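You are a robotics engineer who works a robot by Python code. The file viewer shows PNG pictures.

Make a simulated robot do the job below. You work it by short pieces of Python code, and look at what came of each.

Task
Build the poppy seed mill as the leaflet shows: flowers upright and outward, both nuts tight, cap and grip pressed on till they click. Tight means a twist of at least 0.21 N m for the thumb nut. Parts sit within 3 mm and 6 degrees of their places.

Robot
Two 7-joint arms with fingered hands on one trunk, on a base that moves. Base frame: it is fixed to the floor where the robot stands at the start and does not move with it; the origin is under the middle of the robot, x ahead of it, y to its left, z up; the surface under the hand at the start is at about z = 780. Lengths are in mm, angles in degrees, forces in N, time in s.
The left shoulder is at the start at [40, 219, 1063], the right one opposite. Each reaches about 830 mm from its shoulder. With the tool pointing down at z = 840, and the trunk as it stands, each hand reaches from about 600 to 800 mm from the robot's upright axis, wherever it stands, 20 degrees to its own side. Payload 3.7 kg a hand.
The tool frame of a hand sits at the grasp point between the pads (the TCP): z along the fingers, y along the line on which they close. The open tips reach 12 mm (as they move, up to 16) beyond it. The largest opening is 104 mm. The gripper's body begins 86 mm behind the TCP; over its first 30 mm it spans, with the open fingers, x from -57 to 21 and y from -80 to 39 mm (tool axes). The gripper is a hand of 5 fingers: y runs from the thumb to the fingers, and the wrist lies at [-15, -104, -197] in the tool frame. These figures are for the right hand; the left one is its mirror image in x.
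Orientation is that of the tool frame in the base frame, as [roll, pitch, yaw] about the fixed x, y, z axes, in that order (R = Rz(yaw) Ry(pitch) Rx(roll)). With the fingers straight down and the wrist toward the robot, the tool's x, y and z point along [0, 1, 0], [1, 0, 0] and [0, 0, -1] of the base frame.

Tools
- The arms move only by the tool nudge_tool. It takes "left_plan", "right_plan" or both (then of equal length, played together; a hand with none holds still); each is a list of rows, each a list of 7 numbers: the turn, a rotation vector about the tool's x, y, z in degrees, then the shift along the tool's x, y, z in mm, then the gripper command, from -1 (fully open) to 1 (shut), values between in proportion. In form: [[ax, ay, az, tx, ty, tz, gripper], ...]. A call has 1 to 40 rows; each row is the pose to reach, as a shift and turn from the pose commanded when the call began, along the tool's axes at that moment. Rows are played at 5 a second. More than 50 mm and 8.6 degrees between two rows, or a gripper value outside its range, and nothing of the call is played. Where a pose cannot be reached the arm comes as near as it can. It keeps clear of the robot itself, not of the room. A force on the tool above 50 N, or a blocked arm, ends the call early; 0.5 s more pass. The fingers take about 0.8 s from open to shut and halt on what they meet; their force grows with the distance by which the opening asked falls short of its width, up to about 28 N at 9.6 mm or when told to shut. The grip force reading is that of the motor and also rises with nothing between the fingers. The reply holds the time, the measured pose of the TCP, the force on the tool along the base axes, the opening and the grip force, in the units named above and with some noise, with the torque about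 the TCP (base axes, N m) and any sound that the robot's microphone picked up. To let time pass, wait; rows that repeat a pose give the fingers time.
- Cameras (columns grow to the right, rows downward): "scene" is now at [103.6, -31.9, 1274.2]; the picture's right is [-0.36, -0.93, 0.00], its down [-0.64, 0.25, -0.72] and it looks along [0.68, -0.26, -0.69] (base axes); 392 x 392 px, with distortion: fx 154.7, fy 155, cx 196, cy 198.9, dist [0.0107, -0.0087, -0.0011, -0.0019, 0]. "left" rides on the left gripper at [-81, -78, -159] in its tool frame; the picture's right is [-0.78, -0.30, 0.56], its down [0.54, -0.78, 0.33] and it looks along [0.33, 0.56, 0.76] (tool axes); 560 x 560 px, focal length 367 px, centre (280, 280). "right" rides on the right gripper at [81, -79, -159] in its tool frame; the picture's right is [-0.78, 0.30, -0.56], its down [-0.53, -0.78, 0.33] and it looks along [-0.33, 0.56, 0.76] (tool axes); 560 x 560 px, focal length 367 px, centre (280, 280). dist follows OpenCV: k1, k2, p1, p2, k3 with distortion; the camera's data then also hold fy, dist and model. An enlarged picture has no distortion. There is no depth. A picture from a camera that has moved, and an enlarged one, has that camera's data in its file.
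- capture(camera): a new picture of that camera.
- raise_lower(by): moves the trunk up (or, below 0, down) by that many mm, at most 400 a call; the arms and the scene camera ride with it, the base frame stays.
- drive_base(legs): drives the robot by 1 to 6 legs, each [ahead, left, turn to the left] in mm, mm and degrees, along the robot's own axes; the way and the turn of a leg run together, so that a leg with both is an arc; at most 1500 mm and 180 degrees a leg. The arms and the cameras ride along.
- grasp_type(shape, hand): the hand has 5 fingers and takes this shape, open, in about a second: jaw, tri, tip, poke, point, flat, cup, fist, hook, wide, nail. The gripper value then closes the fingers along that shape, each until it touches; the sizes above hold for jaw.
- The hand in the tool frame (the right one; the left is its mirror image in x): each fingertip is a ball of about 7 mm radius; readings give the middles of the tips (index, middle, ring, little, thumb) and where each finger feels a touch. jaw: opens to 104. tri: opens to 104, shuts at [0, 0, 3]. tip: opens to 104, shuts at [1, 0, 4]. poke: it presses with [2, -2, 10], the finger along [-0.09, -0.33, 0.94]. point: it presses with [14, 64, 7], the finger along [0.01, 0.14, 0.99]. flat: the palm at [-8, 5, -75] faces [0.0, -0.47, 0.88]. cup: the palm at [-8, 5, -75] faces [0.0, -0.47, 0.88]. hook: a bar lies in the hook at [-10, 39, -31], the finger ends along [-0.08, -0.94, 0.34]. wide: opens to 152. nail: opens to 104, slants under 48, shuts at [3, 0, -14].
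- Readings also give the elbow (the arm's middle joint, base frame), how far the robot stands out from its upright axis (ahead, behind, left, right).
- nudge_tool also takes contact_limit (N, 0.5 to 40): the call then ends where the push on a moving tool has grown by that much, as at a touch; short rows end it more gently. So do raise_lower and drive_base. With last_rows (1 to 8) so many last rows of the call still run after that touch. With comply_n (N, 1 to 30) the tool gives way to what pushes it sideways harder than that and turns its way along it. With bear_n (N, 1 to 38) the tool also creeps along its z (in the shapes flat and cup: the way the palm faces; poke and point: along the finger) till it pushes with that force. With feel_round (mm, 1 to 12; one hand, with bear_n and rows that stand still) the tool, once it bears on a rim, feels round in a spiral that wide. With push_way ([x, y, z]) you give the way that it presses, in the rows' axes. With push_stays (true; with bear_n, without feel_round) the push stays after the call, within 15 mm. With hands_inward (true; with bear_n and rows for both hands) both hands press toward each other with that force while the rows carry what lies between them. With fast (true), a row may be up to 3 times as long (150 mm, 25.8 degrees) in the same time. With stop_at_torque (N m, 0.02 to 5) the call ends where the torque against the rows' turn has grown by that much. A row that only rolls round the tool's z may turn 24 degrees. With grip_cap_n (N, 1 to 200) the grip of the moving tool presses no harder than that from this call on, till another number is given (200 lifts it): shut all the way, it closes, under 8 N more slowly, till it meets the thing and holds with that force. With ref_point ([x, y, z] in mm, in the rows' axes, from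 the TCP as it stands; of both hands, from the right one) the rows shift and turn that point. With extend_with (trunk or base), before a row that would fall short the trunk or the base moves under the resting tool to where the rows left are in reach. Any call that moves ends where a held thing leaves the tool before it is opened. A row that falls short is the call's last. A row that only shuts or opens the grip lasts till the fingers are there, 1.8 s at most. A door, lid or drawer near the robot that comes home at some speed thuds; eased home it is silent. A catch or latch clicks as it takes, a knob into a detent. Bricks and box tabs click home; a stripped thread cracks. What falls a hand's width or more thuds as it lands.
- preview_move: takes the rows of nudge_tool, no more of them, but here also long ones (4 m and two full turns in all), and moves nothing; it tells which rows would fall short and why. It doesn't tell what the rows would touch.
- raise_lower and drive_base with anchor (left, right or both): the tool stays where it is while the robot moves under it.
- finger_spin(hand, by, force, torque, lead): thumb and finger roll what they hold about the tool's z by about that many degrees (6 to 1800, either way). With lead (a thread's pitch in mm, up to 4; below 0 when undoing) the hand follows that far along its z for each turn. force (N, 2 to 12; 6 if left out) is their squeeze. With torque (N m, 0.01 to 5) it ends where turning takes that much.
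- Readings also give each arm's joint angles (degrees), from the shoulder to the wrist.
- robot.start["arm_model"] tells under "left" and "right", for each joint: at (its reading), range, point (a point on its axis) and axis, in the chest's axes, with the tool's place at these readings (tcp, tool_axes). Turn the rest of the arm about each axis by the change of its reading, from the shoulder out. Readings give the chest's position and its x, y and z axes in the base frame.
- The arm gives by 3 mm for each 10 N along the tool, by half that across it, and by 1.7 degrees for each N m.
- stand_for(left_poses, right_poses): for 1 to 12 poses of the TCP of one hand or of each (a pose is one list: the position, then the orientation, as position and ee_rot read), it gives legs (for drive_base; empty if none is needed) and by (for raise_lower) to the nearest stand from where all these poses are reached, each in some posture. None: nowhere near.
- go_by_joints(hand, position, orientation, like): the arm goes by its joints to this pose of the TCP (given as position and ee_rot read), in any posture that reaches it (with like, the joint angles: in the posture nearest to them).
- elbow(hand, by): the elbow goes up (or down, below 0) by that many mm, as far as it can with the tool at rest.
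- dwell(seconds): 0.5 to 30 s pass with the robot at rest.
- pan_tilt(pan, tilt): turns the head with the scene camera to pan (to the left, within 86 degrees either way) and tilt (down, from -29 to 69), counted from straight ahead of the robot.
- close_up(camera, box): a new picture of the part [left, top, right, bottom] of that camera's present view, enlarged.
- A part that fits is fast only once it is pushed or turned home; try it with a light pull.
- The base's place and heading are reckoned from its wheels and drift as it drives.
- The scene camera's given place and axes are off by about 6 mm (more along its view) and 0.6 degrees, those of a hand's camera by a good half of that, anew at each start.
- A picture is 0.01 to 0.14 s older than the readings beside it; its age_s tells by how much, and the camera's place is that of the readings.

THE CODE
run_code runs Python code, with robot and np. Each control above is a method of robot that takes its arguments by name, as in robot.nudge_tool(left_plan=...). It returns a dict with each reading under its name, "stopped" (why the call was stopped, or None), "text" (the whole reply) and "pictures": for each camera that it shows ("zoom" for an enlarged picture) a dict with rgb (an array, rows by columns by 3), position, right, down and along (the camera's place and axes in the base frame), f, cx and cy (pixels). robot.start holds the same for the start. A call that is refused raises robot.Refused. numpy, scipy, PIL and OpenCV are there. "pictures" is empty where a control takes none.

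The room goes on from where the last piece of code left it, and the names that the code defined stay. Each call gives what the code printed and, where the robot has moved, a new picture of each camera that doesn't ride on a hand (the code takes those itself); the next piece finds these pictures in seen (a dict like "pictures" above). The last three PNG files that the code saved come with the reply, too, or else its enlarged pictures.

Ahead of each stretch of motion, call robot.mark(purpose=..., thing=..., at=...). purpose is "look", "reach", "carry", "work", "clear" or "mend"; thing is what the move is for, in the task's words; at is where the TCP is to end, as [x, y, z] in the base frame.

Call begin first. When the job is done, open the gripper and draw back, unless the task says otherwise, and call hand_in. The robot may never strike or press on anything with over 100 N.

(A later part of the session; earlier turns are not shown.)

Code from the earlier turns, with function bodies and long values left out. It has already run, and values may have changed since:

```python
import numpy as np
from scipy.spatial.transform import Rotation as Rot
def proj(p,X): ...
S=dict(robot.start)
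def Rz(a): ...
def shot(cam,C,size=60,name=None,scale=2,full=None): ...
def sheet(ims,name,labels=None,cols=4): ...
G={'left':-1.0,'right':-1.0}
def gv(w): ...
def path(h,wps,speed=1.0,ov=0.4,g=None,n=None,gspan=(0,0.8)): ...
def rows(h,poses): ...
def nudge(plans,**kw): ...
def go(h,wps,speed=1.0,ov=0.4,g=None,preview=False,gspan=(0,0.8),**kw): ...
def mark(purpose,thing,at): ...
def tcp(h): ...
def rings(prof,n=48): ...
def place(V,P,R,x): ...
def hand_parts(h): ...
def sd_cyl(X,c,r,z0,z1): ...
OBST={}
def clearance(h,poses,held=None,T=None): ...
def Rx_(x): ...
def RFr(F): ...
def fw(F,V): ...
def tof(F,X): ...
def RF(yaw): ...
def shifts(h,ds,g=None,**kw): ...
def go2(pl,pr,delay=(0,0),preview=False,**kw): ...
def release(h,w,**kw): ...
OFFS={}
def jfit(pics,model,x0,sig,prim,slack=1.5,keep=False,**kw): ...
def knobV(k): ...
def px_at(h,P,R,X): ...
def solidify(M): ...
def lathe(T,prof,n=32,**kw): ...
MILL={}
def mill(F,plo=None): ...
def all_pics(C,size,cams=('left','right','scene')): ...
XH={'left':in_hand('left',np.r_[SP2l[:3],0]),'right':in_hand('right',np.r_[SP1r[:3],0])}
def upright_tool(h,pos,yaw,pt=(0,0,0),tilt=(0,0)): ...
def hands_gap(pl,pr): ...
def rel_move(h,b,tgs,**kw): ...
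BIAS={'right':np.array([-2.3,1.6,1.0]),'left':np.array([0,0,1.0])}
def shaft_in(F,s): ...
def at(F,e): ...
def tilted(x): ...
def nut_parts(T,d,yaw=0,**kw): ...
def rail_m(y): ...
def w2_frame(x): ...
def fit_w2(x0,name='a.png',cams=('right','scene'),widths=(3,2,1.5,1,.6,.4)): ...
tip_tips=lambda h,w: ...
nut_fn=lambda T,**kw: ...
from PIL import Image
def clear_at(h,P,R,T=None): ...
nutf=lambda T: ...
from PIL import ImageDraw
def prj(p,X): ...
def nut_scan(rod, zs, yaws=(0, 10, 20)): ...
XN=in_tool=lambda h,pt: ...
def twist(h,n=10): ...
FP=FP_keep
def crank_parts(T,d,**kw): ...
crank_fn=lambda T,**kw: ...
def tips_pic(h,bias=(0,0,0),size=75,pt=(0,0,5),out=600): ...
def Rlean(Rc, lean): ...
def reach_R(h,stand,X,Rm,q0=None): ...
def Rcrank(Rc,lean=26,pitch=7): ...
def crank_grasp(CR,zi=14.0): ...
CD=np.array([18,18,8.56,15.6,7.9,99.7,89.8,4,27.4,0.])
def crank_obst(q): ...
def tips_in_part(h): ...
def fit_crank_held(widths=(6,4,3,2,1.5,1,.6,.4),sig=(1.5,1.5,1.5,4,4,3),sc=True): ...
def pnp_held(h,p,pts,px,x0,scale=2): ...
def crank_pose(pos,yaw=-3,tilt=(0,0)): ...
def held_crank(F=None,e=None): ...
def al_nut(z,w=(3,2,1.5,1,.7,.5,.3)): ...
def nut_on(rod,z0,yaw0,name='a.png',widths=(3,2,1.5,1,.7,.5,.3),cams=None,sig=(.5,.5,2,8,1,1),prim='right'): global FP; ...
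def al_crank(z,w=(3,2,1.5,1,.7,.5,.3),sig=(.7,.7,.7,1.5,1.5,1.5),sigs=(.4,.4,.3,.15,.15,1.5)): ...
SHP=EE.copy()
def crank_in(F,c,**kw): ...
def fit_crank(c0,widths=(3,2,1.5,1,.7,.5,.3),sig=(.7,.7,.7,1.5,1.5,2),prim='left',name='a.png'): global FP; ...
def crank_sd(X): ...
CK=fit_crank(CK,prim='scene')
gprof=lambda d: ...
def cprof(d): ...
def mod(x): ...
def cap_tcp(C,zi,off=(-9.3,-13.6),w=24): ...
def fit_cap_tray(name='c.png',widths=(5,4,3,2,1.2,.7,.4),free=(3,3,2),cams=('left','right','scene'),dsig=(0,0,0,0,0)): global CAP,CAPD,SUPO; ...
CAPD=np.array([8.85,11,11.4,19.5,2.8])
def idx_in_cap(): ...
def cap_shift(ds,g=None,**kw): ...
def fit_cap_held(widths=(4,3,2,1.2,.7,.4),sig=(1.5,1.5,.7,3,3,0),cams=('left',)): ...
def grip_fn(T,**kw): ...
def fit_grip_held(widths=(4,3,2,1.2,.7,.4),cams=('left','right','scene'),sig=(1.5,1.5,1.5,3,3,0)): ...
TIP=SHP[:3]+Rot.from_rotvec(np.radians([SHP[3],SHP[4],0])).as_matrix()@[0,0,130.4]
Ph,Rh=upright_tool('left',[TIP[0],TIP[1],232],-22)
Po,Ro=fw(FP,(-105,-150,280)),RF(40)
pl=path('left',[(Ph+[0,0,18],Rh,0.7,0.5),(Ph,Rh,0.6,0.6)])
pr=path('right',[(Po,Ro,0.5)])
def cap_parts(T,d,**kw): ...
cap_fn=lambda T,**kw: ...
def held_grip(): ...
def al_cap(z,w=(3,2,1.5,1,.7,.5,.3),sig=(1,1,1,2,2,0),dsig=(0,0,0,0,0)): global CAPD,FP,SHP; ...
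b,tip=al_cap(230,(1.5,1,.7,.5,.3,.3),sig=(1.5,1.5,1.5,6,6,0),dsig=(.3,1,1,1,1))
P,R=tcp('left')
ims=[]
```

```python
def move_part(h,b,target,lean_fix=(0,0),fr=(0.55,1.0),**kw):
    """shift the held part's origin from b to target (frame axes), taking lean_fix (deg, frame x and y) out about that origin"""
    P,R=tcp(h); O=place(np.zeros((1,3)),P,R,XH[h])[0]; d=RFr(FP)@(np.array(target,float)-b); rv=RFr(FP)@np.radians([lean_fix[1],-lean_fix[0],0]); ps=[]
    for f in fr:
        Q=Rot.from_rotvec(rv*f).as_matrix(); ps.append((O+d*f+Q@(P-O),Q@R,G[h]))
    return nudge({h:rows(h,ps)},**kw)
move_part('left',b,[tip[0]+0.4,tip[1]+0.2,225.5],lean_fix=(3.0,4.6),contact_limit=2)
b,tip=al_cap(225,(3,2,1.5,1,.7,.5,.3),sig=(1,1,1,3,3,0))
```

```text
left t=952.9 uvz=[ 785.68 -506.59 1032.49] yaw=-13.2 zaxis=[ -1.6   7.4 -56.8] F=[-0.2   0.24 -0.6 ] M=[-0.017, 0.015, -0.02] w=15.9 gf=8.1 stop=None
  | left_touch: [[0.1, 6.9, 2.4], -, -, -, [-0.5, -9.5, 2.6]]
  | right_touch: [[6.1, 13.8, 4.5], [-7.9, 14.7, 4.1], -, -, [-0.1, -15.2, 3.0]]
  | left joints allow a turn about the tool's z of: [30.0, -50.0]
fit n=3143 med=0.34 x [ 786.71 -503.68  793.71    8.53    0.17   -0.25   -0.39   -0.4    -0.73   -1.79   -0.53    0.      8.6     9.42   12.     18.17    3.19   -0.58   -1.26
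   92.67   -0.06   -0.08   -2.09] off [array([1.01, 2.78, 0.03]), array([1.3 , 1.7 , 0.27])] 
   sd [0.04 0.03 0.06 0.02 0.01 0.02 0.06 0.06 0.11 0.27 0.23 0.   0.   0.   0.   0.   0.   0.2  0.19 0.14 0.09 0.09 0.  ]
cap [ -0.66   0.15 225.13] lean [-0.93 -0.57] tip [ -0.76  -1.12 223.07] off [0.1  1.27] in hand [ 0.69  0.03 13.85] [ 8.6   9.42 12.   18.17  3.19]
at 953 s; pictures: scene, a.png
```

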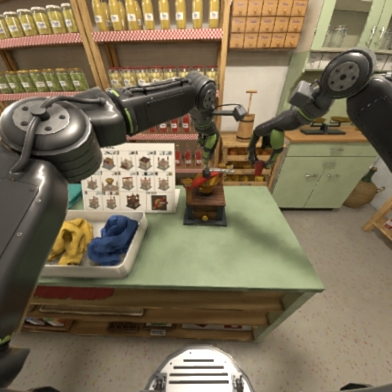

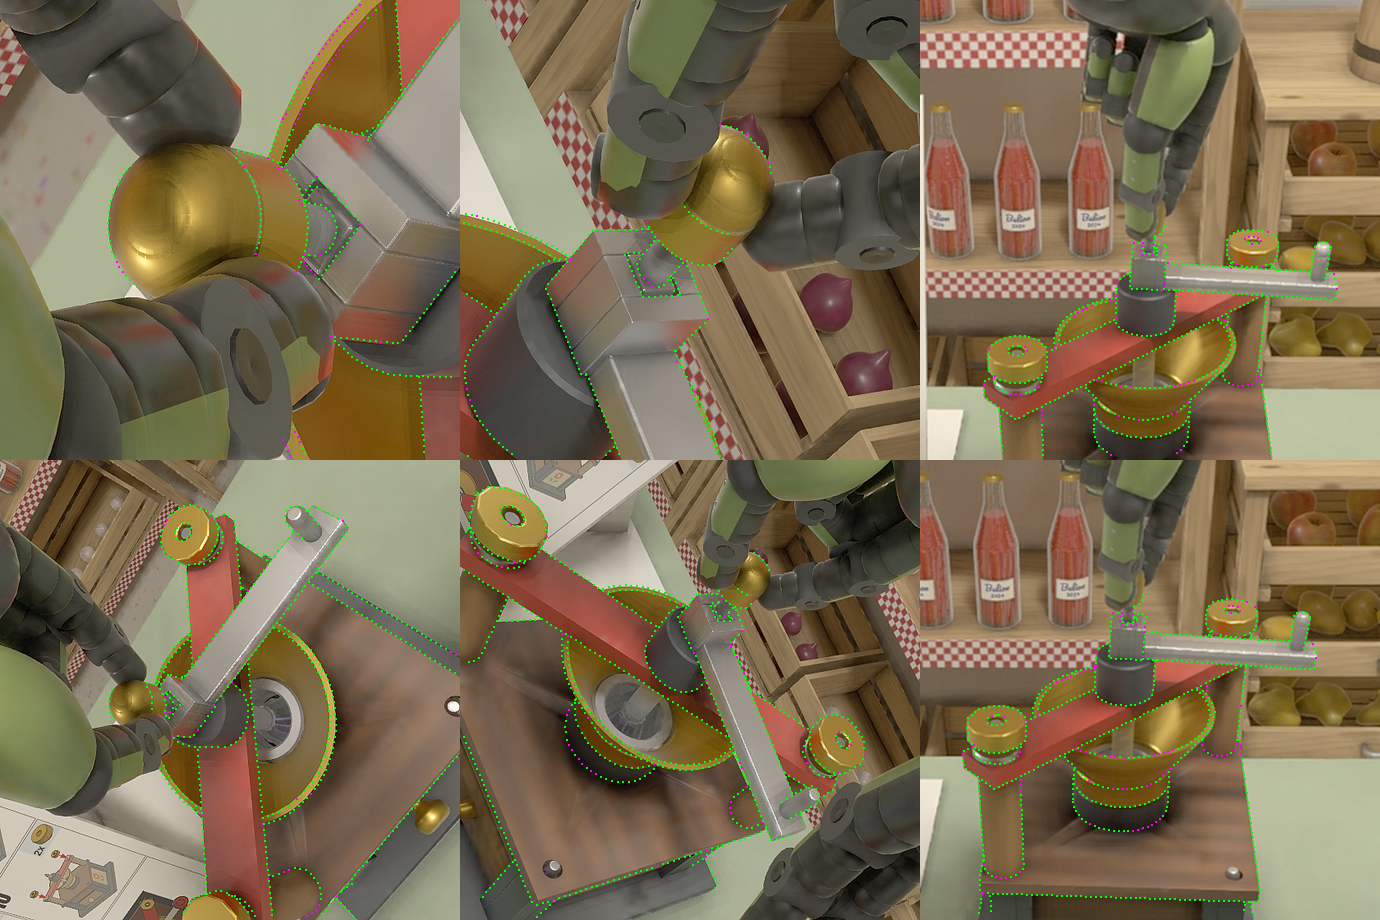

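```python
t=np.array([tip[0]+0.05,tip[1]+0.25,0])
rel_move('left',b,[t+[0,0,z] for z in (224.6,223,221.5,220,218,216,214.3,213)],contact_limit=3)
b,tip=al_cap(220,(3,2,1.5,1,.7,.5,.3),sig=(1,1,1,3,3,0))
```

```text
left t=954.8 uvz=[ 786.3  -507.44 1021.76] yaw=-13.2 zaxis=[ -1.6   7.4 -56.8] F=[-0.8   0.12 -0.5 ] M=[0.005, -0.041, -0.01] w=16.0 gf=8.4 stop=None
  | left_touch: [[-0.2, 7.3, 2.9], -, -, -, [1.1, -10.1, 3.3]]
  | right_touch: [[5.4, 13.6, 4.5], [-7.5, 13.8, 4.3], -, -, [0.1, -15.3, 3.6]]
  | left joints allow a turn about the tool's z of: [40.0, -50.0]
fit n=2982 med=0.35 x [ 787.31 -502.62  793.95    8.55    0.22   -0.28    0.19    0.02   -0.42    1.34   -0.8     0.      8.6     9.42   12.     18.17    3.19   -0.46   -0.87
   92.73   -0.12   -0.07   -2.09] off [array([ 0.35,  1.75, -0.31]), array([ 1.05,  0.62, -0.4 ])] 
   sd [0.04 0.04 0.06 0.02 0.02 0.02 0.06 0.07 0.11 0.27 0.24 0.   0.   0.   0.   0.   0.   0.4  0.4  0.3  0.1  0.1  0.  ]
cap [ -1.01  -1.5  214.61] lean [ 0.6  -0.97] tip [ -0.63  -0.59 223.13] off [-0.38 -0.91] in hand [ 0.87 -0.16 13.44] [ 8.6   9.42 12.   18.17  3.19]
at 955 s; pictures: scene, a.png
```

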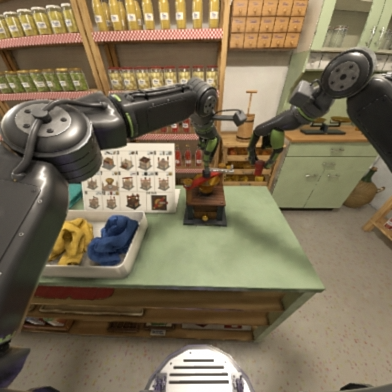

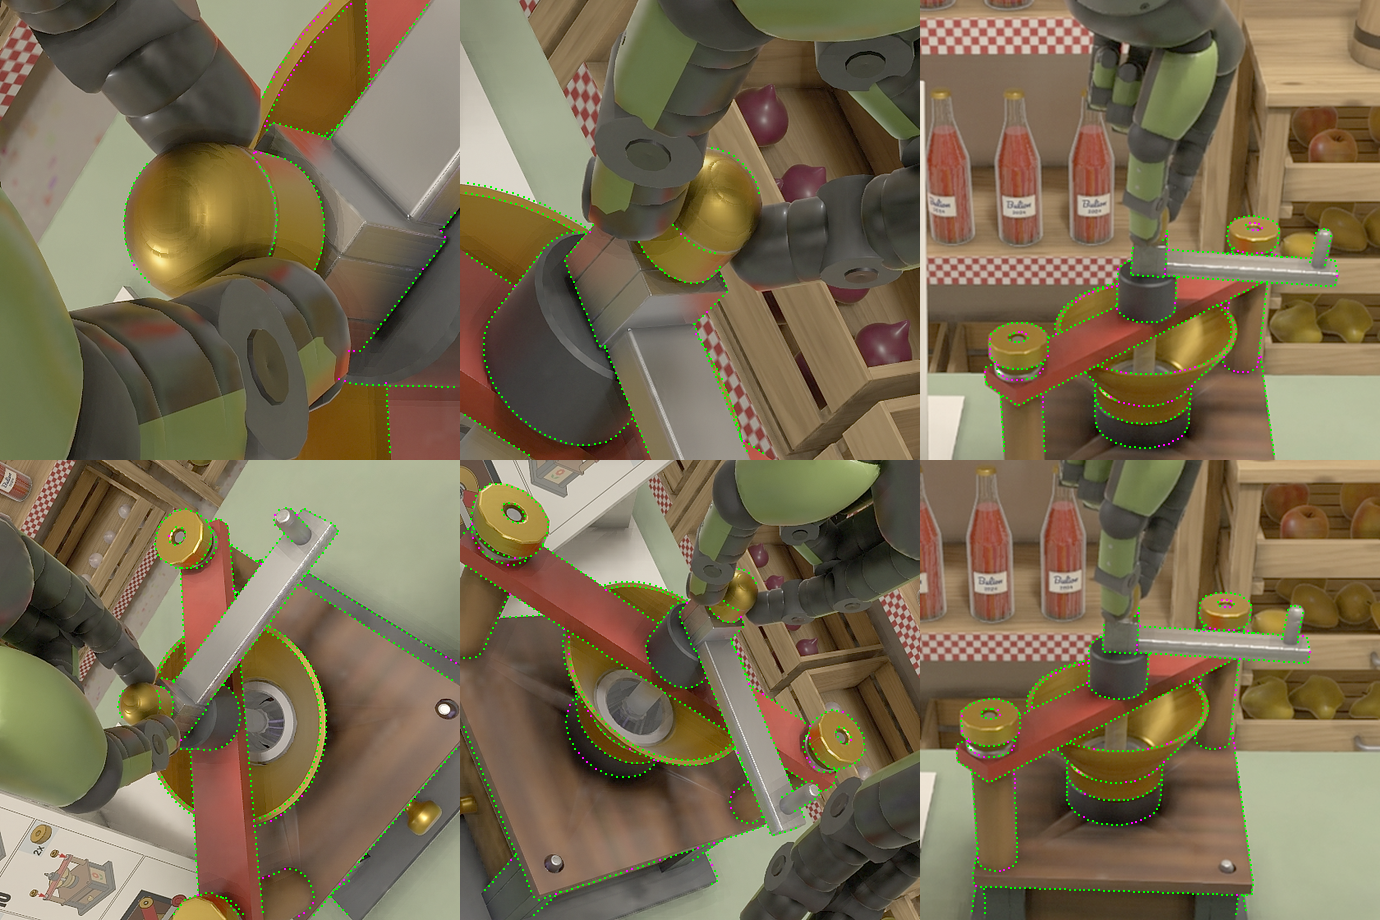

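```python
mark('work','cap',tcp('left')[0]-[0,0,3])
shifts('left',[[0,0,-z] for z in (1,2,3,4,5,6)],contact_limit=9); print(S['left_fingertips'])
b,tip=al_cap(220,(3,2,1.5,1,.7,.5,.3),sig=(1,1,2,3,3,0))
```

```text
left t=956.4 uvz=[ 784.73 -506.45 1018.9 ] yaw=-13.1 zaxis=[ -1.5   7.3 -56.8] F=[0.75 0.29 4.9 ] M=[-0.015, -0.017, -0.01] w=16.1 gf=7.9 stop=None
  | left_touch: [[-0.2, 7.7, 3.0], -, -, -, [-0.1, -9.0, 1.2]]
  | right_touch: [[6.0, 13.4, 4.8], [-8.7, 13.9, 4.0], -, -, [0.1, -15.4, 2.6]]
  | left joints allow a turn about the tool's z of: [40.0, -50.0]
[[-0.9, 11.9, 3.4], [9.3, -3.3, -59.7], [25.0, -3.9, -66.4], [36.8, -5.8, -70.9], [-0.1, -14.0, 2.1]]
fit n=2915 med=0.34 x [ 785.61 -501.66  794.43    8.58    0.24   -0.22    0.45    0.14   -2.2     4.78   -0.11    0.      8.6     9.42   12.     18.17    3.19   -0.46   -0.87
   92.73   -0.12   -0.07   -2.09] off [array([ 2.12,  1.03, -1.04]), array([ 2.66, -0.23, -0.72])] 
   sd [0.04 0.04 0.06 0.02 0.02 0.02 0.07 0.08 0.12 0.29 0.27 0.   0.   0.   0.   0.   0.   0.4  0.4  0.3  0.1  0.1  0.  ]
cap [ -1.34  -1.5  213.52] lean [ 5.12 -0.01] tip [ -0.63  -0.59 223.13] off [-0.72 -0.91] in hand [ 0.96 -0.59 11.2 ] [ 8.6   9.42 12.   18.17  3.19]
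at 956 s; pictures: scene, a.png
```

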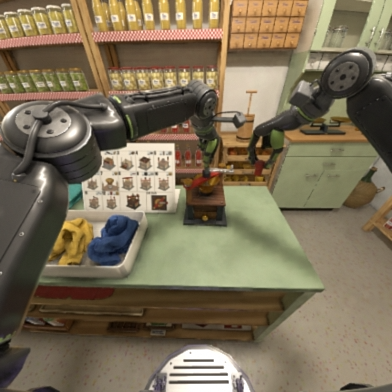

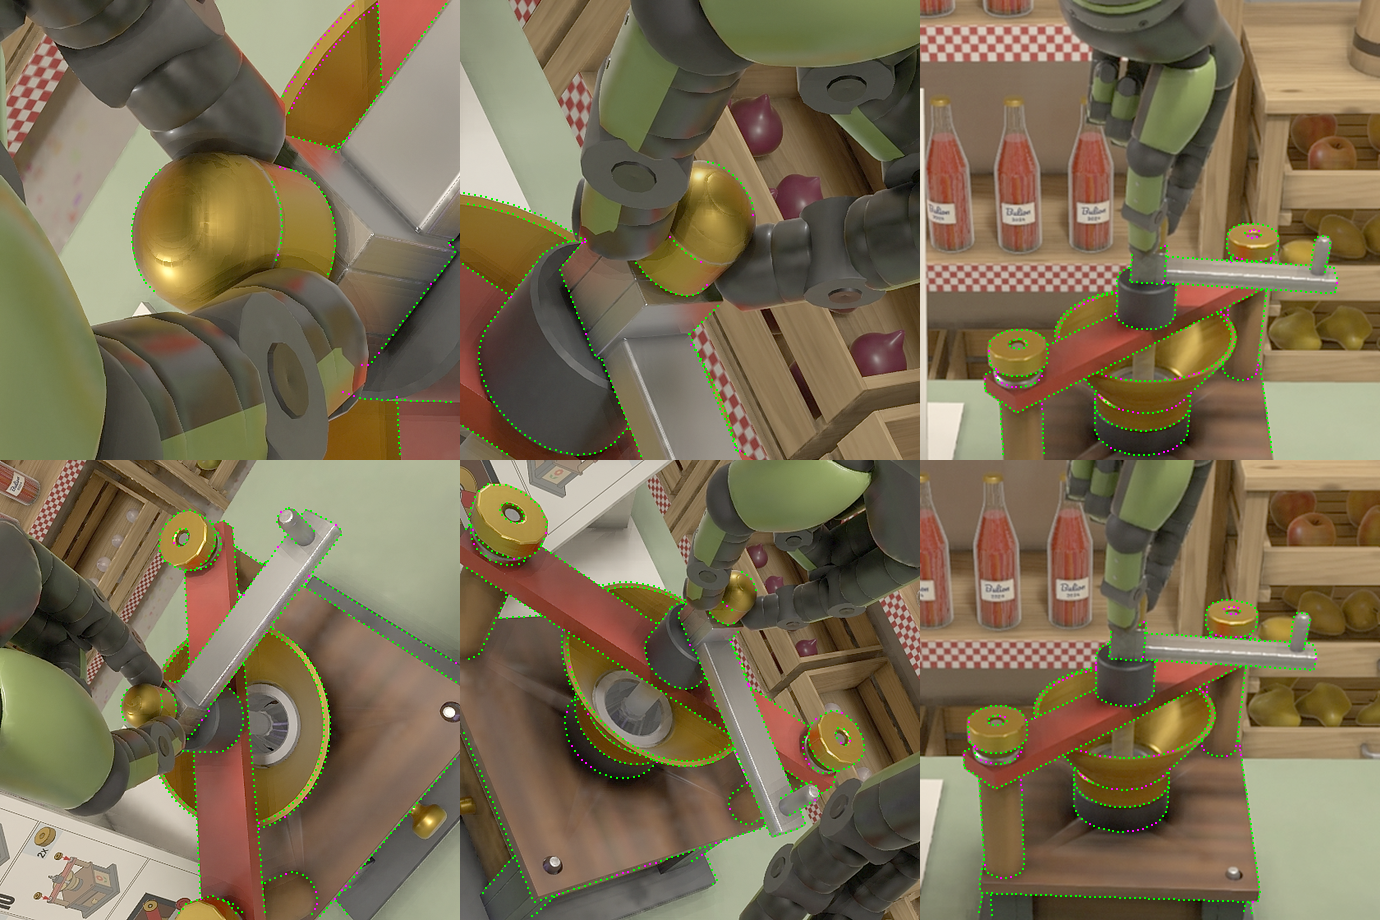

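```python
P,R=tcp('left'); mark('clear','cap',P)
nudge({'left':[[0,0,0,0,0,-0.5,gv(30)],[0,0,0,0,0,-1.0,gv(30)]]})
def fit_cap_on(c0,widths=(3,2,1.5,1,.7,.5,.3),sig=(.7,.7,1,3,3),prim='left',name='a.png',held=True):
    global FP
    HP=hand_parts('left')+hand_parts('right'); HG=held_grip() if held else []; MILL.pop('cap',None)
    cm=lambda F,c:cap_fn(lambda V:fw(F,np.array(V,float)@Rot.from_rotvec(np.radians([c[3],c[4],0])).as_matrix().T+c[:3]))
    pics=all_pics(fw(FP,[0,0,218]),50)+all_pics(fw(FP,[0,-15,170]),220)
    x=jfit(pics,lambda x:solidify(mill(x[:6])+cm(x[:6],x[6:])+[dict(m) for m in HG]+HP),np.r_[FP[:4],0,0,c0],np.r_[3,3,2,.5,.15,.15,sig],prim,slack=3,name=name,widths=widths,size=460,cols=3)
    FP=x[:6].copy(); c=x[6:].copy(); MILL['cap']=lambda F:cm(F,c); print('cap',np.round(c,2)); return c
CP=fit_cap_on([-0.9,-1.2,213.5,0,1])
dfin=np.array([0.09,-0.33,0.94]); dfin/=np.linalg.norm(dfin)
R0=RF(-22); c_=np.cross(R0@dfin,[0,0,-1.]); Rp=Rot.from_rotvec(c_/np.linalg.norm(c_)*np.arcsin(np.linalg.norm(c_))*0.8).as_matrix()@R0
top=fw(FP,[CP[0],CP[1],CP[2]+18.2]); Pp=top+[0,0,16]-Rp@(np.array([-2,-2,10.])+BIAS['left'])
P,R=tcp('left'); wps=[(P+[0,0,24],R,0.6,0.4),(Pp,Rp,0.8,0.4)]; pl=path('left',wps)
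OBST['cap']=lambda X:sd_cyl(X,CP[:2],8.8,212,231.8)
print(len(pl),hands_gap(pl,[(*tcp('right'),1)]),np.round(tof(FP,Pp[None]),1)); clearance('left',pl); go('left',wps,preview=True)
```

```text
left t=959.1 uvz=[ 786.55 -508.24 1015.3 ] yaw=-13.3 zaxis=[ -1.6   7.4 -56.8] F=[-0.67  0.06 -0.4 ] M=[-0.015, -0.017, 0.03] w=33.2 gf=0.1 stop=None
  | right_touch: [[5.7, 13.2, 5.1], [-8.0, 14.1, 4.5], -, -, [0.2, -15.2, 3.3]]
  | left joints allow a turn about the tool's z of: [40.0, -50.0]
  | heard: snap
fit n=3076 med=0.40 x [ 787.37 -503.17  794.08    8.57    0.2    -0.12   -1.92   -2.03  214.11   -4.25    6.47] off [array([ 0.27,  2.38, -0.56]), array([ 0.7 ,  1.07, -0.23])] 
   sd [0.04 0.04 0.06 0.02 0.02 0.02 0.07 0.05 0.08 0.16 0.17]
cap [ -1.92  -2.03 214.11  -4.25   6.47]
7 25.9 [[ -1.7   1.  259.3]]
clearance {('hand', 'shaft'): (8.9, 1), ('hand', 'collar'): (19.2, 1), ('hand', 'crank'): (5.0, 1), ('hand', 'cap'): (4.7, 1)}
7 every row is in reach
left fingertips at the last pose, as now bent (base frame): [[569.0, -764.0, 1057.0], [543.0, -732.0, 1101.0], [550.0, -716.0, 1105.0], [554.0, -705.0, 1110.0], [533.0, -739.0, 1047.0]]
at 959 s; pictures: scene, a.png
```

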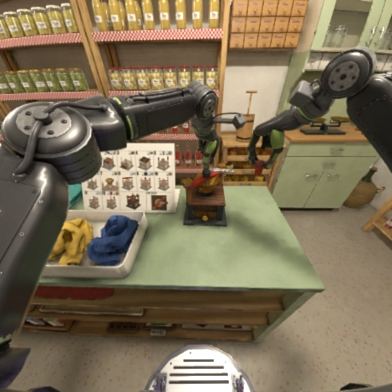

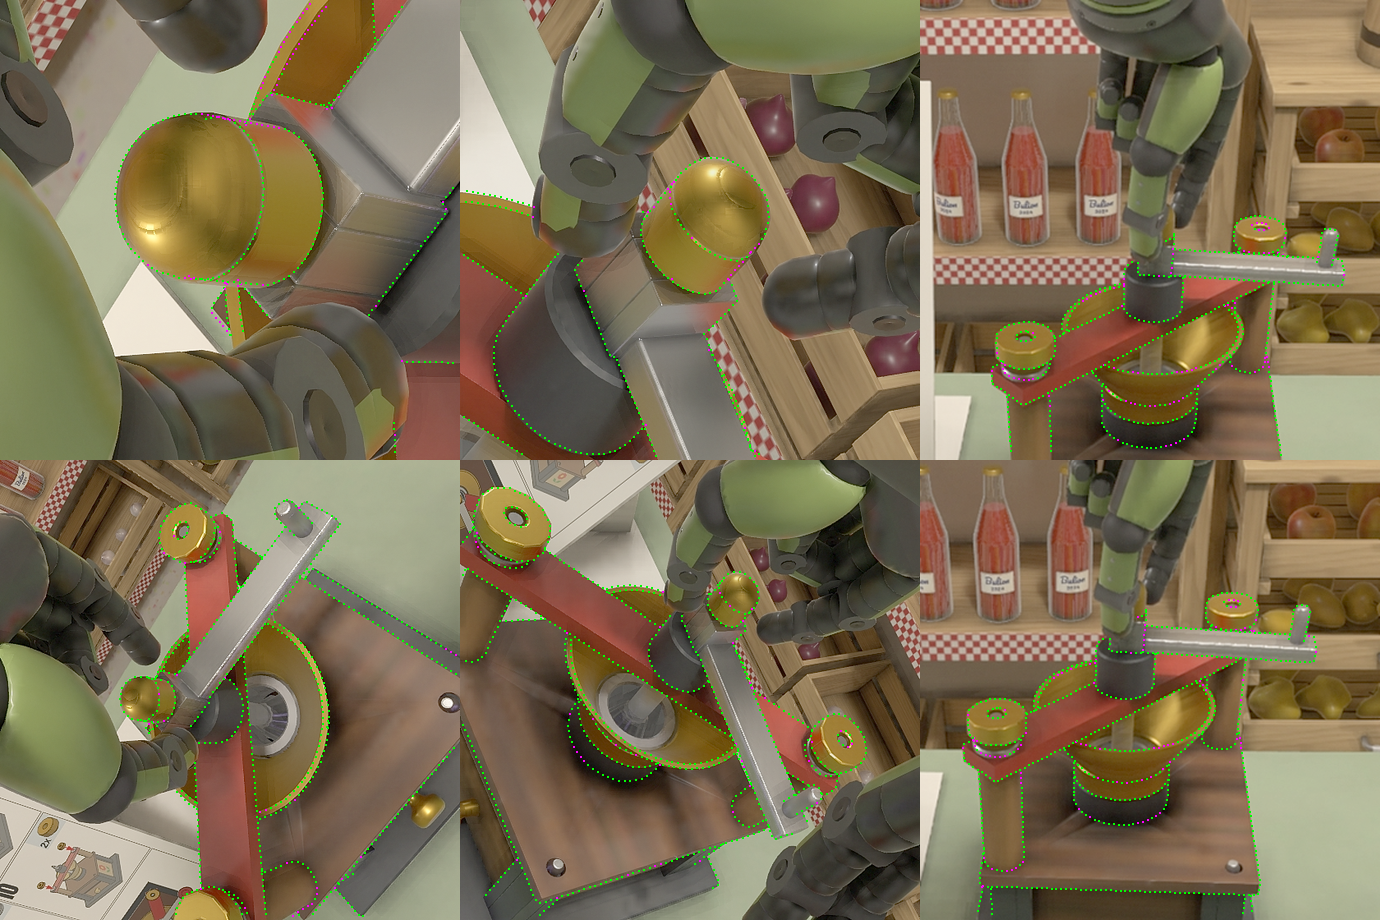

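```python
print(S['text'] if 'text' in S else '')
ims=[]
for c in ('left','right','scene'):
    p=shot(c,fw(FP,[0,0,217]),42); k=760/p['rgb'].shape[0]; im=Image.fromarray((255*(p['rgb']/255)**.6).astype(np.uint8)).resize((760,760),Image.LANCZOS); d=ImageDraw.Draw(im); o=OFFS.get(('left',c),np.zeros(3))
    for r_,z_ in ((CAPD[0],0.5),(CAPD[0],CAPD[1]),(4.2,17.4)):
        for q in proj(p,fw(FP,rings([(r_,z_)],60)+[-0.7,-1.1,213.2])+o)*k: d.ellipse([q[0]-1,q[1]-1,q[0]+1,q[1]+1],fill=(0,255,0))
    ims.append(im)
sheet(ims[:2],'t.png',cols=2); ims[2].save('l.png')
```

```text
t: 959.1
left_position: [550.4, -756.8, 1015.8]
left_ee_rot: [-176.7, -6.9, 55.2]
left_wrist_force: [-0.6, 0.3, -0.4]
left_wrist_torque: [-0.02, -0.01, 0.03]
left_grip_width: 33.2
left_gripper_force: 0.1
left_shape: tip
left_fingertips: [[-0.5, 22.2, 3.9], [7.9, -4.2, -50.1], [25.1, -5.9, -55.6], [36.7, -8.5, -62.5], [-0.2, -22.8, 2.5]]
left_joint angles: [117.3, -0.4, -108.3, 50.9, 103.0, -65.2, 23.8]
left_elbow: [295.6, -476.2, 1190.6]
right_position: [417.9, -878.2, 1071.7]
right_ee_rot: [179.8, -0.2, 117.1]
right_wrist_force: [-0.6, 0.1, 0.1]
right_wrist_torque: [0.04, 0.02, 0.03]
right_grip_width: 24.2
right_gripper_force: 11.7
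right_shape: tri
right_fingertips: [[8.1, 17.8, 3.7], [-8.6, 18.7, 3.9], [-25.2, -4.3, -65.5], [-37.4, -5.6, -71.3], [0.5, -20.2, 1.8]]
right_touch: [[5.7, 13.2, 5.1], [-8.0, 14.1, 4.5], -, -, [0.2, -15.2, 3.3]]
right_joint angles: [97.1, 43.9, -57.2, 92.4, 88.1, -91.3, 13.3]
right_elbow: [147.3, -1083.5, 1089.4]
left joints allow a turn about the tool's z of: [40.0, -50.0]
trunk travel left (down, up): [-288.0, 183.0]
robot x, y, heading: [-58.7, -622.6, -8.8]
stands out: [673.0, 403.0, 276.0, 507.0]
chest position: [-56.1, -622.2, 1050.6]
chest axes: [[0.9879, -0.155, -0.0025], [0.155, 0.9879, 0.0014], [0.0022, -0.0018, 1.0]]
head pan, tilt: [0.0, 37.9]
heard: snap
at 959 s; pictures: t.png, l.png
```

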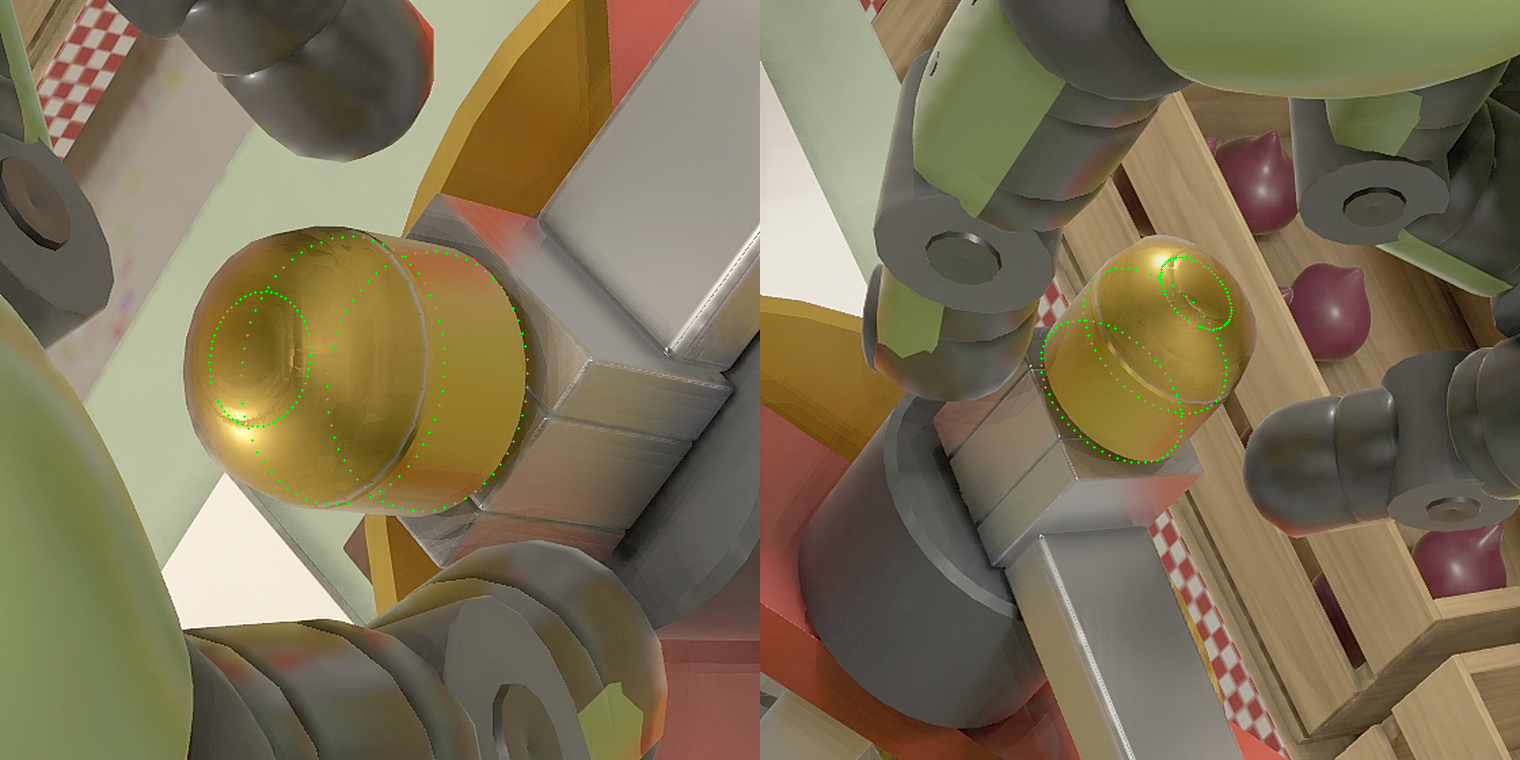

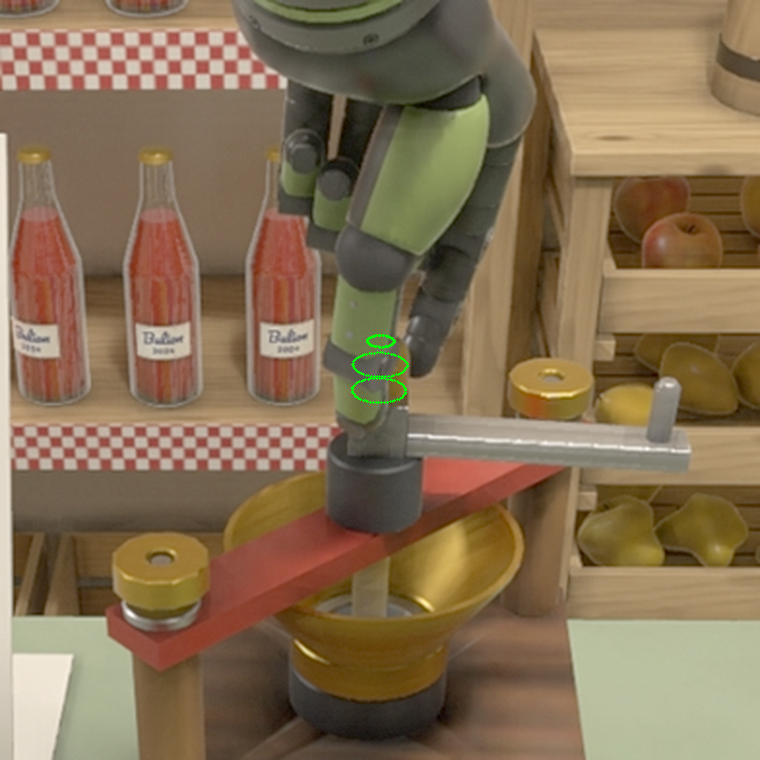

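```python
HP=hand_parts('left')+hand_parts('right'); HG=held_grip(); MILL.pop('cap',None)
cm=lambda F,c,d:cap_parts(lambda V:fw(F,np.array(V,float)@Rot.from_rotvec(np.radians([c[3],c[4],0])).as_matrix().T+c[:3]),d)
pics=all_pics(fw(FP,[0,0,218]),45,('left','right'))+all_pics(fw(FP,[0,-15,170]),220)
x=jfit(pics,lambda x:solidify(mill(x[:6])+cm(x[:6],x[6:11],x[11:])+[dict(m) for m in HG]+HP),np.r_[FP,-0.7,-1.1,213.2,0,0,8.9,11.3,12.3,19.3,3.3],np.r_[2,2,2,.5,.15,.15,1,1,1,4,4,.4,1,1,1,1],'left',slack=3,name='a.png',widths=(1.5,1,.7,.5,.3,.3),size=460,cols=3)
FP=x[:6].copy(); CP=x[6:11].copy(); CAPD=x[11:].copy(); MILL['cap']=lambda F:cm(F,CP,CAPD)
print('cap axis point z=221 in tool',in_tool('left',CP[:3]+[0,0,8]))
```

```text
fit n=2554 med=0.39 x [ 787.32 -503.21  794.1     8.57    0.19   -0.1    -1.23   -1.49  214.76    0.5    -0.03    8.97   10.99   11.12   18.25    2.39] off [array([ 0.31,  2.38, -0.59]), array([ 1.25,  1.27, -0.48])] 
   sd [0.04 0.04 0.06 0.02 0.02 0.01 0.08 0.06 0.1  0.22 0.3  0.01 0.08 0.14 0.24 0.44]
cap axis point z=221 in tool [ 2.88 -1.14 -1.16]
at 959 s; pictures: a.png
```

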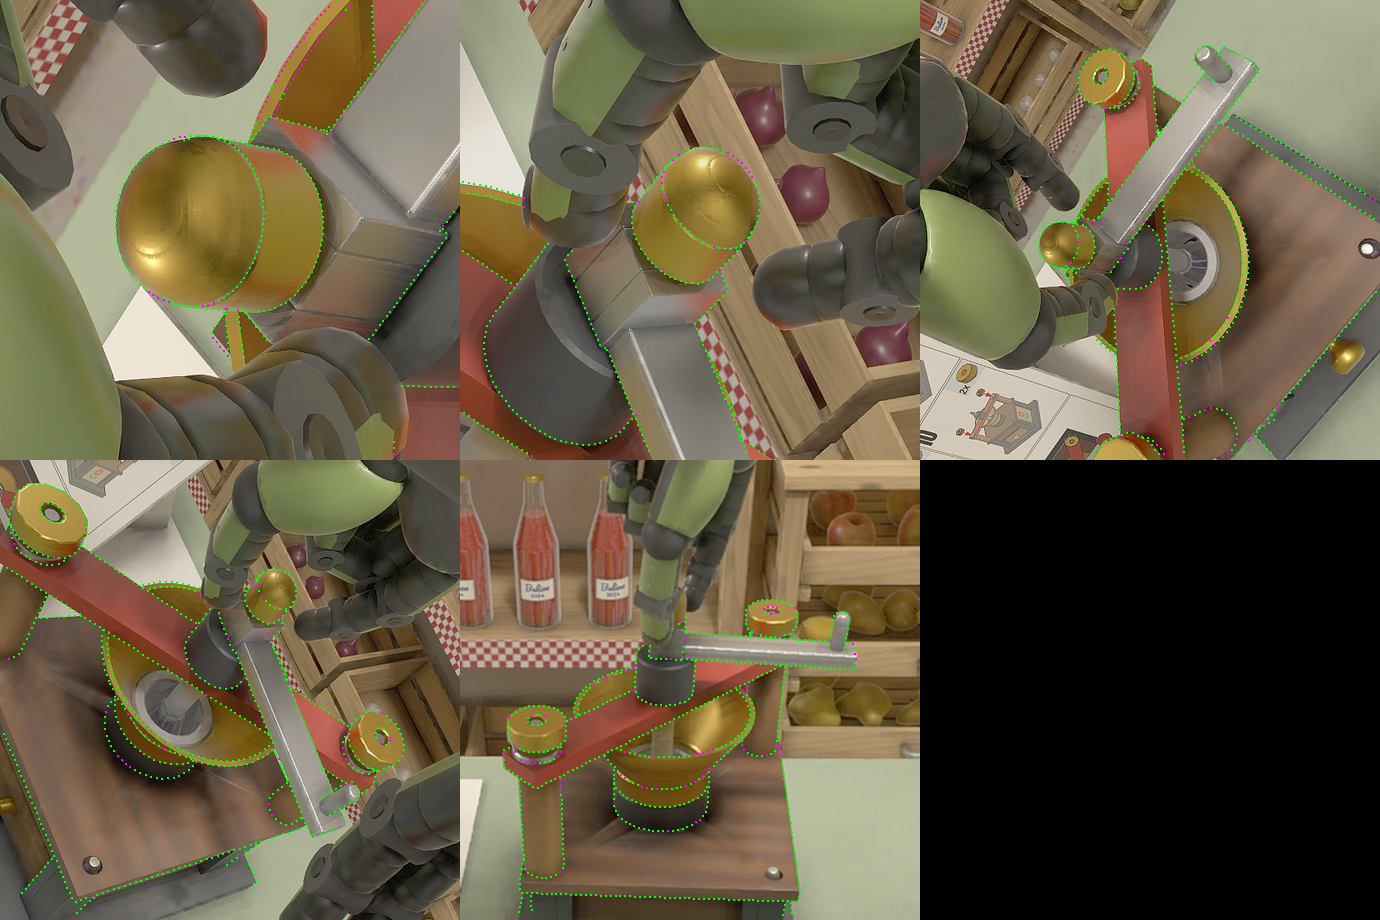

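```python
d=in_tool('left',CP[:3]+[0,0,7.5])-np.array([0.6,-0.3,4.3]); print(d)
mark('work','cap',tcp('left')[0]+tcp('left')[1]@d)
nudge({'left':[[0,0,0,*(0.7*d).tolist(),gv(28)],[0,0,0,*d.tolist(),gv(24)],[0,0,0,*d.tolist(),1.0]]},grip_cap_n=8); print(S['left_fingertips'])
z0=tcp('left')[0][2]
r=shifts('left',[[0,0,z] for z in (0.8,1.6,2.4,3.2,3.2,3.2)],contact_limit=2.6); print('rose',tcp('left')[0][2]-z0)
c1=fit_cap_on(CP,widths=(2,1.5,1,.7,.5,.3),sig=(.5,.5,1.5,1,1)); MILL['cap']=lambda F:cm(F,CP,CAPD)
```

```text
[ 2.22 -0.81 -4.96]
left t=961.2 uvz=[ 786.31 -504.92 1019.96] yaw=-13.2 zaxis=[ -1.5   7.4 -56.8] F=[ 0.11  0.26 -0.7 ] M=[-0.013, 0.006, 0.01] w=13.9 gf=7.4 stop=None
  | left_touch: [[-1.6, 7.8, 3.9], -, -, -, [0.3, -9.3, 2.0]]
  | right_touch: [[5.9, 14.6, 3.8], [-8.1, 14.3, 3.8], -, -, [0.5, -14.5, 3.2]]
  | left joints allow a turn about the tool's z of: [40.0, -50.0]
[[-2.2, 12.1, 3.7], [8.1, -4.1, -51.9], [24.1, -6.4, -61.3], [35.6, -8.2, -65.9], [-0.1, -13.8, 3.8]]
left t=962.6 uvz=[ 786.32 -505.92 1020.19] yaw=-13.2 zaxis=[ -1.7   7.3 -56.8] F=[ 0.15  0.17 -0.1 ] M=[0.007, -0.019, -0.01] w=12.7 gf=8.1 stop=stopped in row 4 (left hand): the force on the tool changed by as much as was asked; the commanded pose now lies on the row's line, as far along as the tool got
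  | left_touch: [[-1.0, 8.4, 4.0], -, -, -, [-0.8, -9.3, 2.2]]
  | right_touch: [[6.3, 13.5, 3.8], [-7.3, 13.7, 3.8], -, -, [0.2, -15.4, 2.7]]
  | left joints allow a turn about the tool's z of: [40.0, -50.0]
  | stopped in row 4 (left hand): the force on the tool changed by as much as was asked; the commanded pose now lies on the row's line, as far along as the tool got
rose 0.22427032929181223
fit n=2844 med=0.39 x [ 786.27 -503.07  793.      8.83   -0.07    0.44   -0.5    -0.44  213.81   -0.16    1.11] off [array([1.03, 1.81, 0.37]), array([0.72, 0.82, 0.94])] 
   sd [0.04 0.04 0.07 0.02 0.02 0.02 0.1  0.06 0.11 0.24 0.25]
cap [ -0.5   -0.44 213.81  -0.16   1.11]
at 963 s; pictures: scene, a.png
```

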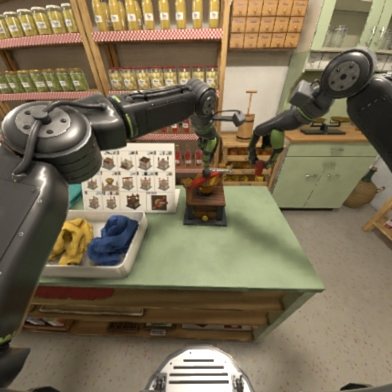

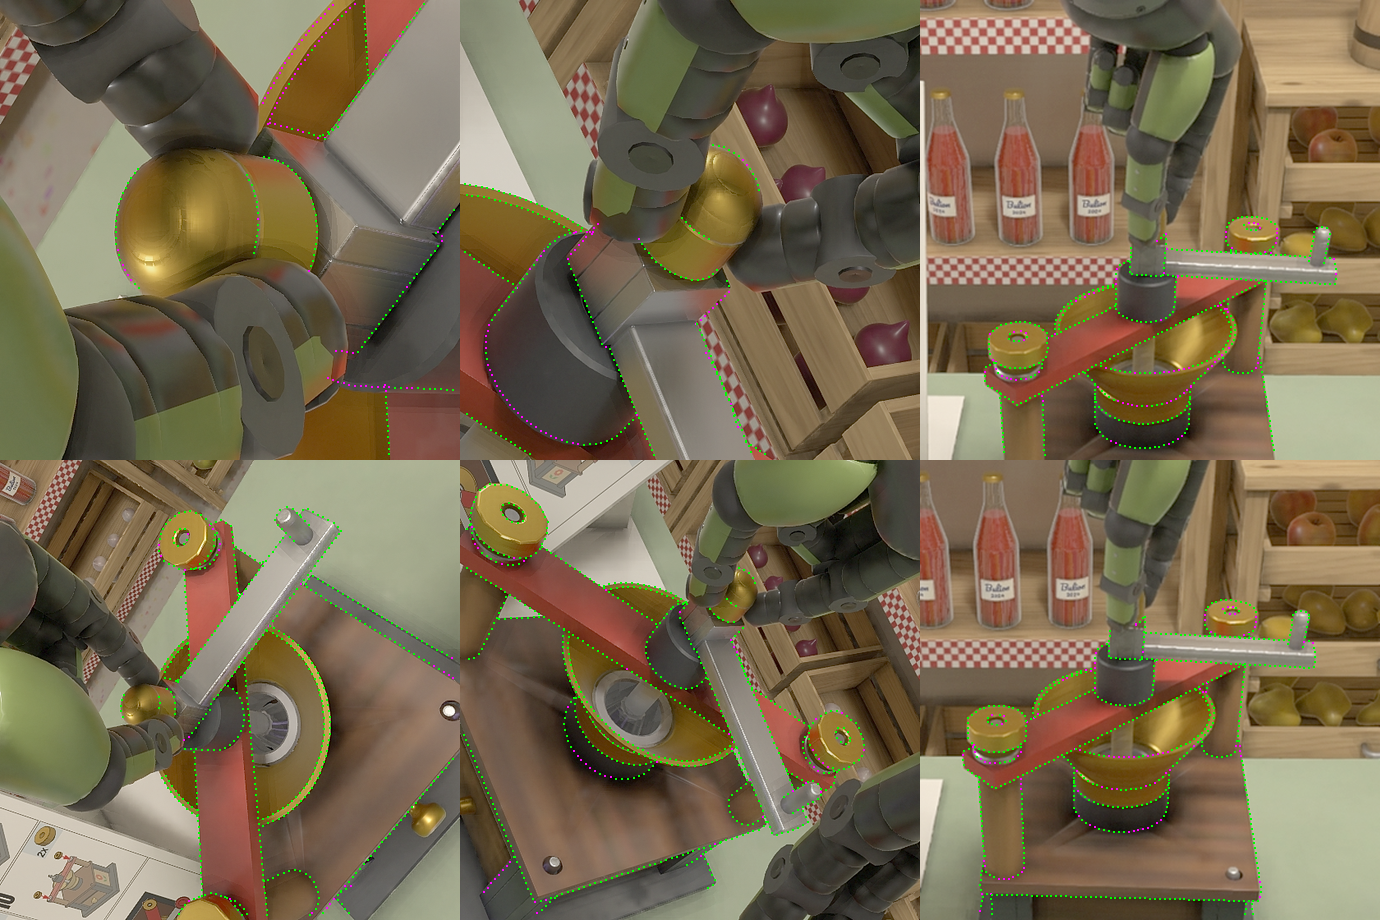

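```python
z0=tcp('left')[0][2]
r=shifts('left',[[0,0,z] for z in (1.0,2.2,2.2,2.2,2.2)]); print('rose',tcp('left')[0][2]-z0)
c1=fit_cap_on(CP,widths=(2,1.5,1,.7,.5,.3),sig=(.5,.5,1.5,1,1)); MILL['cap']=lambda F:cm(F,CP,CAPD)
```

```text
left t=963.7 uvz=[ 785.31 -505.58 1022.97] yaw=-13.2 zaxis=[ -1.6   7.4 -56.8] F=[ 0.35 -0.62 -3.  ] M=[-0.013, 0.006, -0.01] w=12.6 gf=7.5 stop=None
  | left_mean force: [0.21, -0.68, -3.04]
  | left_touch: [[-0.6, 8.4, 3.4], -, -, -, [0.3, -8.5, 2.5]]
  | right_mean force: [0.22, 0.03, -0.14]
  | right_touch: [[6.0, 12.9, 3.6], [-7.6, 13.8, 4.8], -, -, [-0.7, -14.8, 3.3]]
  | left joints allow a turn about the tool's z of: [40.0, -50.0]
rose 2.7829360562135435
fit n=2874 med=0.43 x [ 786.21 -502.16  794.29    8.81    0.13    0.36   -1.35   -0.57  215.3     0.23    0.73] off [array([ 1.13,  0.36, -0.08]), array([-0.99, -0.47,  1.36])] 
   sd [0.04 0.04 0.07 0.02 0.02 0.02 0.09 0.06 0.11 0.19 0.24]
cap [ -1.35  -0.57 215.3    0.23   0.73]
at 964 s; pictures: scene, a.png
```

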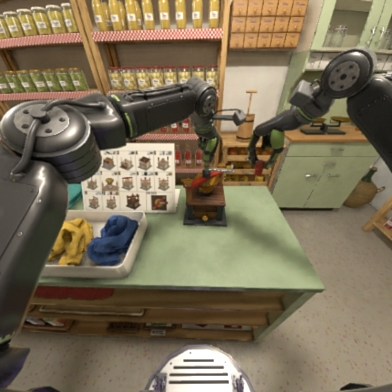

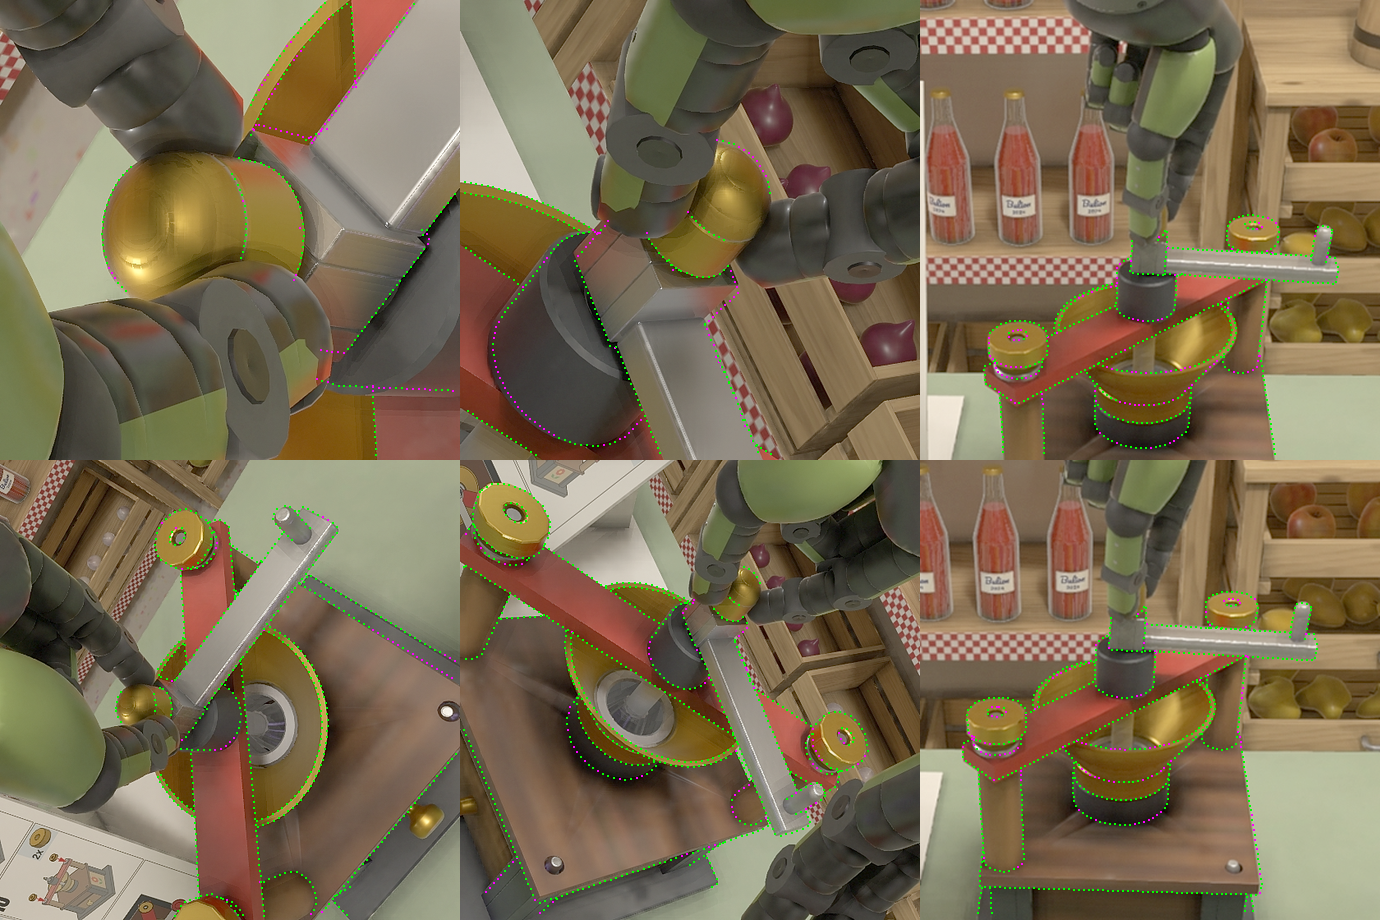

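```python
shifts('left',[[0,0,-z] for z in (1.2,2.4,3.3)]); 
release('left',34,thing='cap')
CP=fit_cap_on([-0.8,-0.8,214,0,0],widths=(2,1.5,1,.7,.5,.3),sig=(.7,.7,1.5,1,1))
CK=fit_crank(CK,name='c.png')
def pin_at(c,z): return c[:3]+Rot.from_rotvec(np.radians([c[3],c[4],0])).as_matrix()@Rz(c[5])@[0,-CD[6],z]
PIN=pin_at(CK,CD[8]); print('pin top',PIN,'pin foot',pin_at(CK,CD[4]))
P,R=tcp('left'); Po,Ro=fw(FP,(-150,105,262)),RF(-38)
pl=path('left',[(P+[0,0,42],R,0.7,0.4),(Po,Ro,0.8,0.45)])
Ph,Rh=upright_tool('right',PIN+[0,0,8],15,tilt=(CK[3],CK[4]))
pr=path('right',[(Ph+[0,0,14],Rh,0.6,0.5),(Ph,Rh,0.6,0.6)])
for dl in (3,5,7): print(dl,len(pl),len(pr),hands_gap(pl,[(*tcp('right'),1)]*dl+pr))
hg=place(rings([(15,37),(15,28),(11,0)],8),np.zeros(3),np.eye(3),XH['right'])
clearance('left',pl); clearance('right',pr,held=hg); print(px_at('left',Po,Ro,fw(FP,[PIN]))); go2(pl,pr,delay=(0,5),preview=True)
```

```text
left t=964.5 uvz=[ 785.33 -505.5  1020.82] yaw=-13.2 zaxis=[ -1.5   7.3 -56.8] F=[ 0.25 -1.19 -1.2 ] M=[-0.015, -0.017, -0.01] w=12.6 gf=7.7 stop=None
  | left_touch: [[-1.0, 7.6, 4.0], -, -, -, [0.6, -8.6, 2.2]]
  | right_touch: [[5.6, 12.5, 3.9], [-7.5, 14.4, 3.8], -, -, [0.0, -14.9, 3.2]]
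  | left joints allow a turn about the tool's z of: [40.0, -50.0]
left t=965.9 uvz=[ 785.   -505.47 1020.91] yaw=-13.1 zaxis=[ -1.6   7.4 -56.8] F=[ 0.54 -0.01  0.1 ] M=[-0.019, -0.007, -0.01] w=33.4 gf=0.1 stop=None
  | left_mean force: [0.36, -0.14, -0.19]
  | right_mean force: [-0.05, 0.07, -0.15]
  | right_touch: [[5.7, 12.5, 3.6], [-7.4, 14.2, 4.3], -, -, [-0.2, -15.8, 3.0]]
  | left joints allow a turn about the tool's z of: [40.0, -50.0]
fit n=3233 med=0.38 x [ 786.04 -502.41  794.53    8.65    0.23   -0.14   -1.14   -1.45  214.64    0.31    0.5 ] off [array([ 1.68,  1.64, -0.97]), array([ 2.04,  0.45, -0.72])] 
   sd [0.04 0.03 0.06 0.02 0.01 0.02 0.06 0.04 0.08 0.13 0.15]
cap [ -1.14  -1.45 214.64   0.31   0.5 ]
fit n=3812 med=0.34 x [ 786.33 -502.29  794.03    8.53    0.16   -0.08   -1.27   -1.26  195.75    2.87   -0.61   -0.28] off [array([ 1.63,  1.75, -1.02]), array([ 2.52,  0.53, -0.76])] 
   sd [0.03 0.02 0.06 0.02 0.01 0.02 0.06 0.03 0.07 0.06 0.13 0.05]
crank [ -1.27  -1.26 195.75   2.87  -0.61  -0.28]
pin top [ -1.97 -92.31 218.62] pin foot [ -1.76 -91.34 199.14]
3 11 10 30.8
5 11 10 30.8
7 11 10 30.8
clearance {('hand', 'shaft'): (9.4, 1), ('hand', 'collar'): (24.5, 1), ('hand', 'crank'): (8.7, 1), ('hand', 'cap'): (7.1, 1)}
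clearance {('part', 'crank'): (6.8, 10), ('hand', 'crank'): (33.8, 10)}
[[281.  94. 337.]]
15 every row is in reach
at 966 s; pictures: scene, a.png, c.png
```

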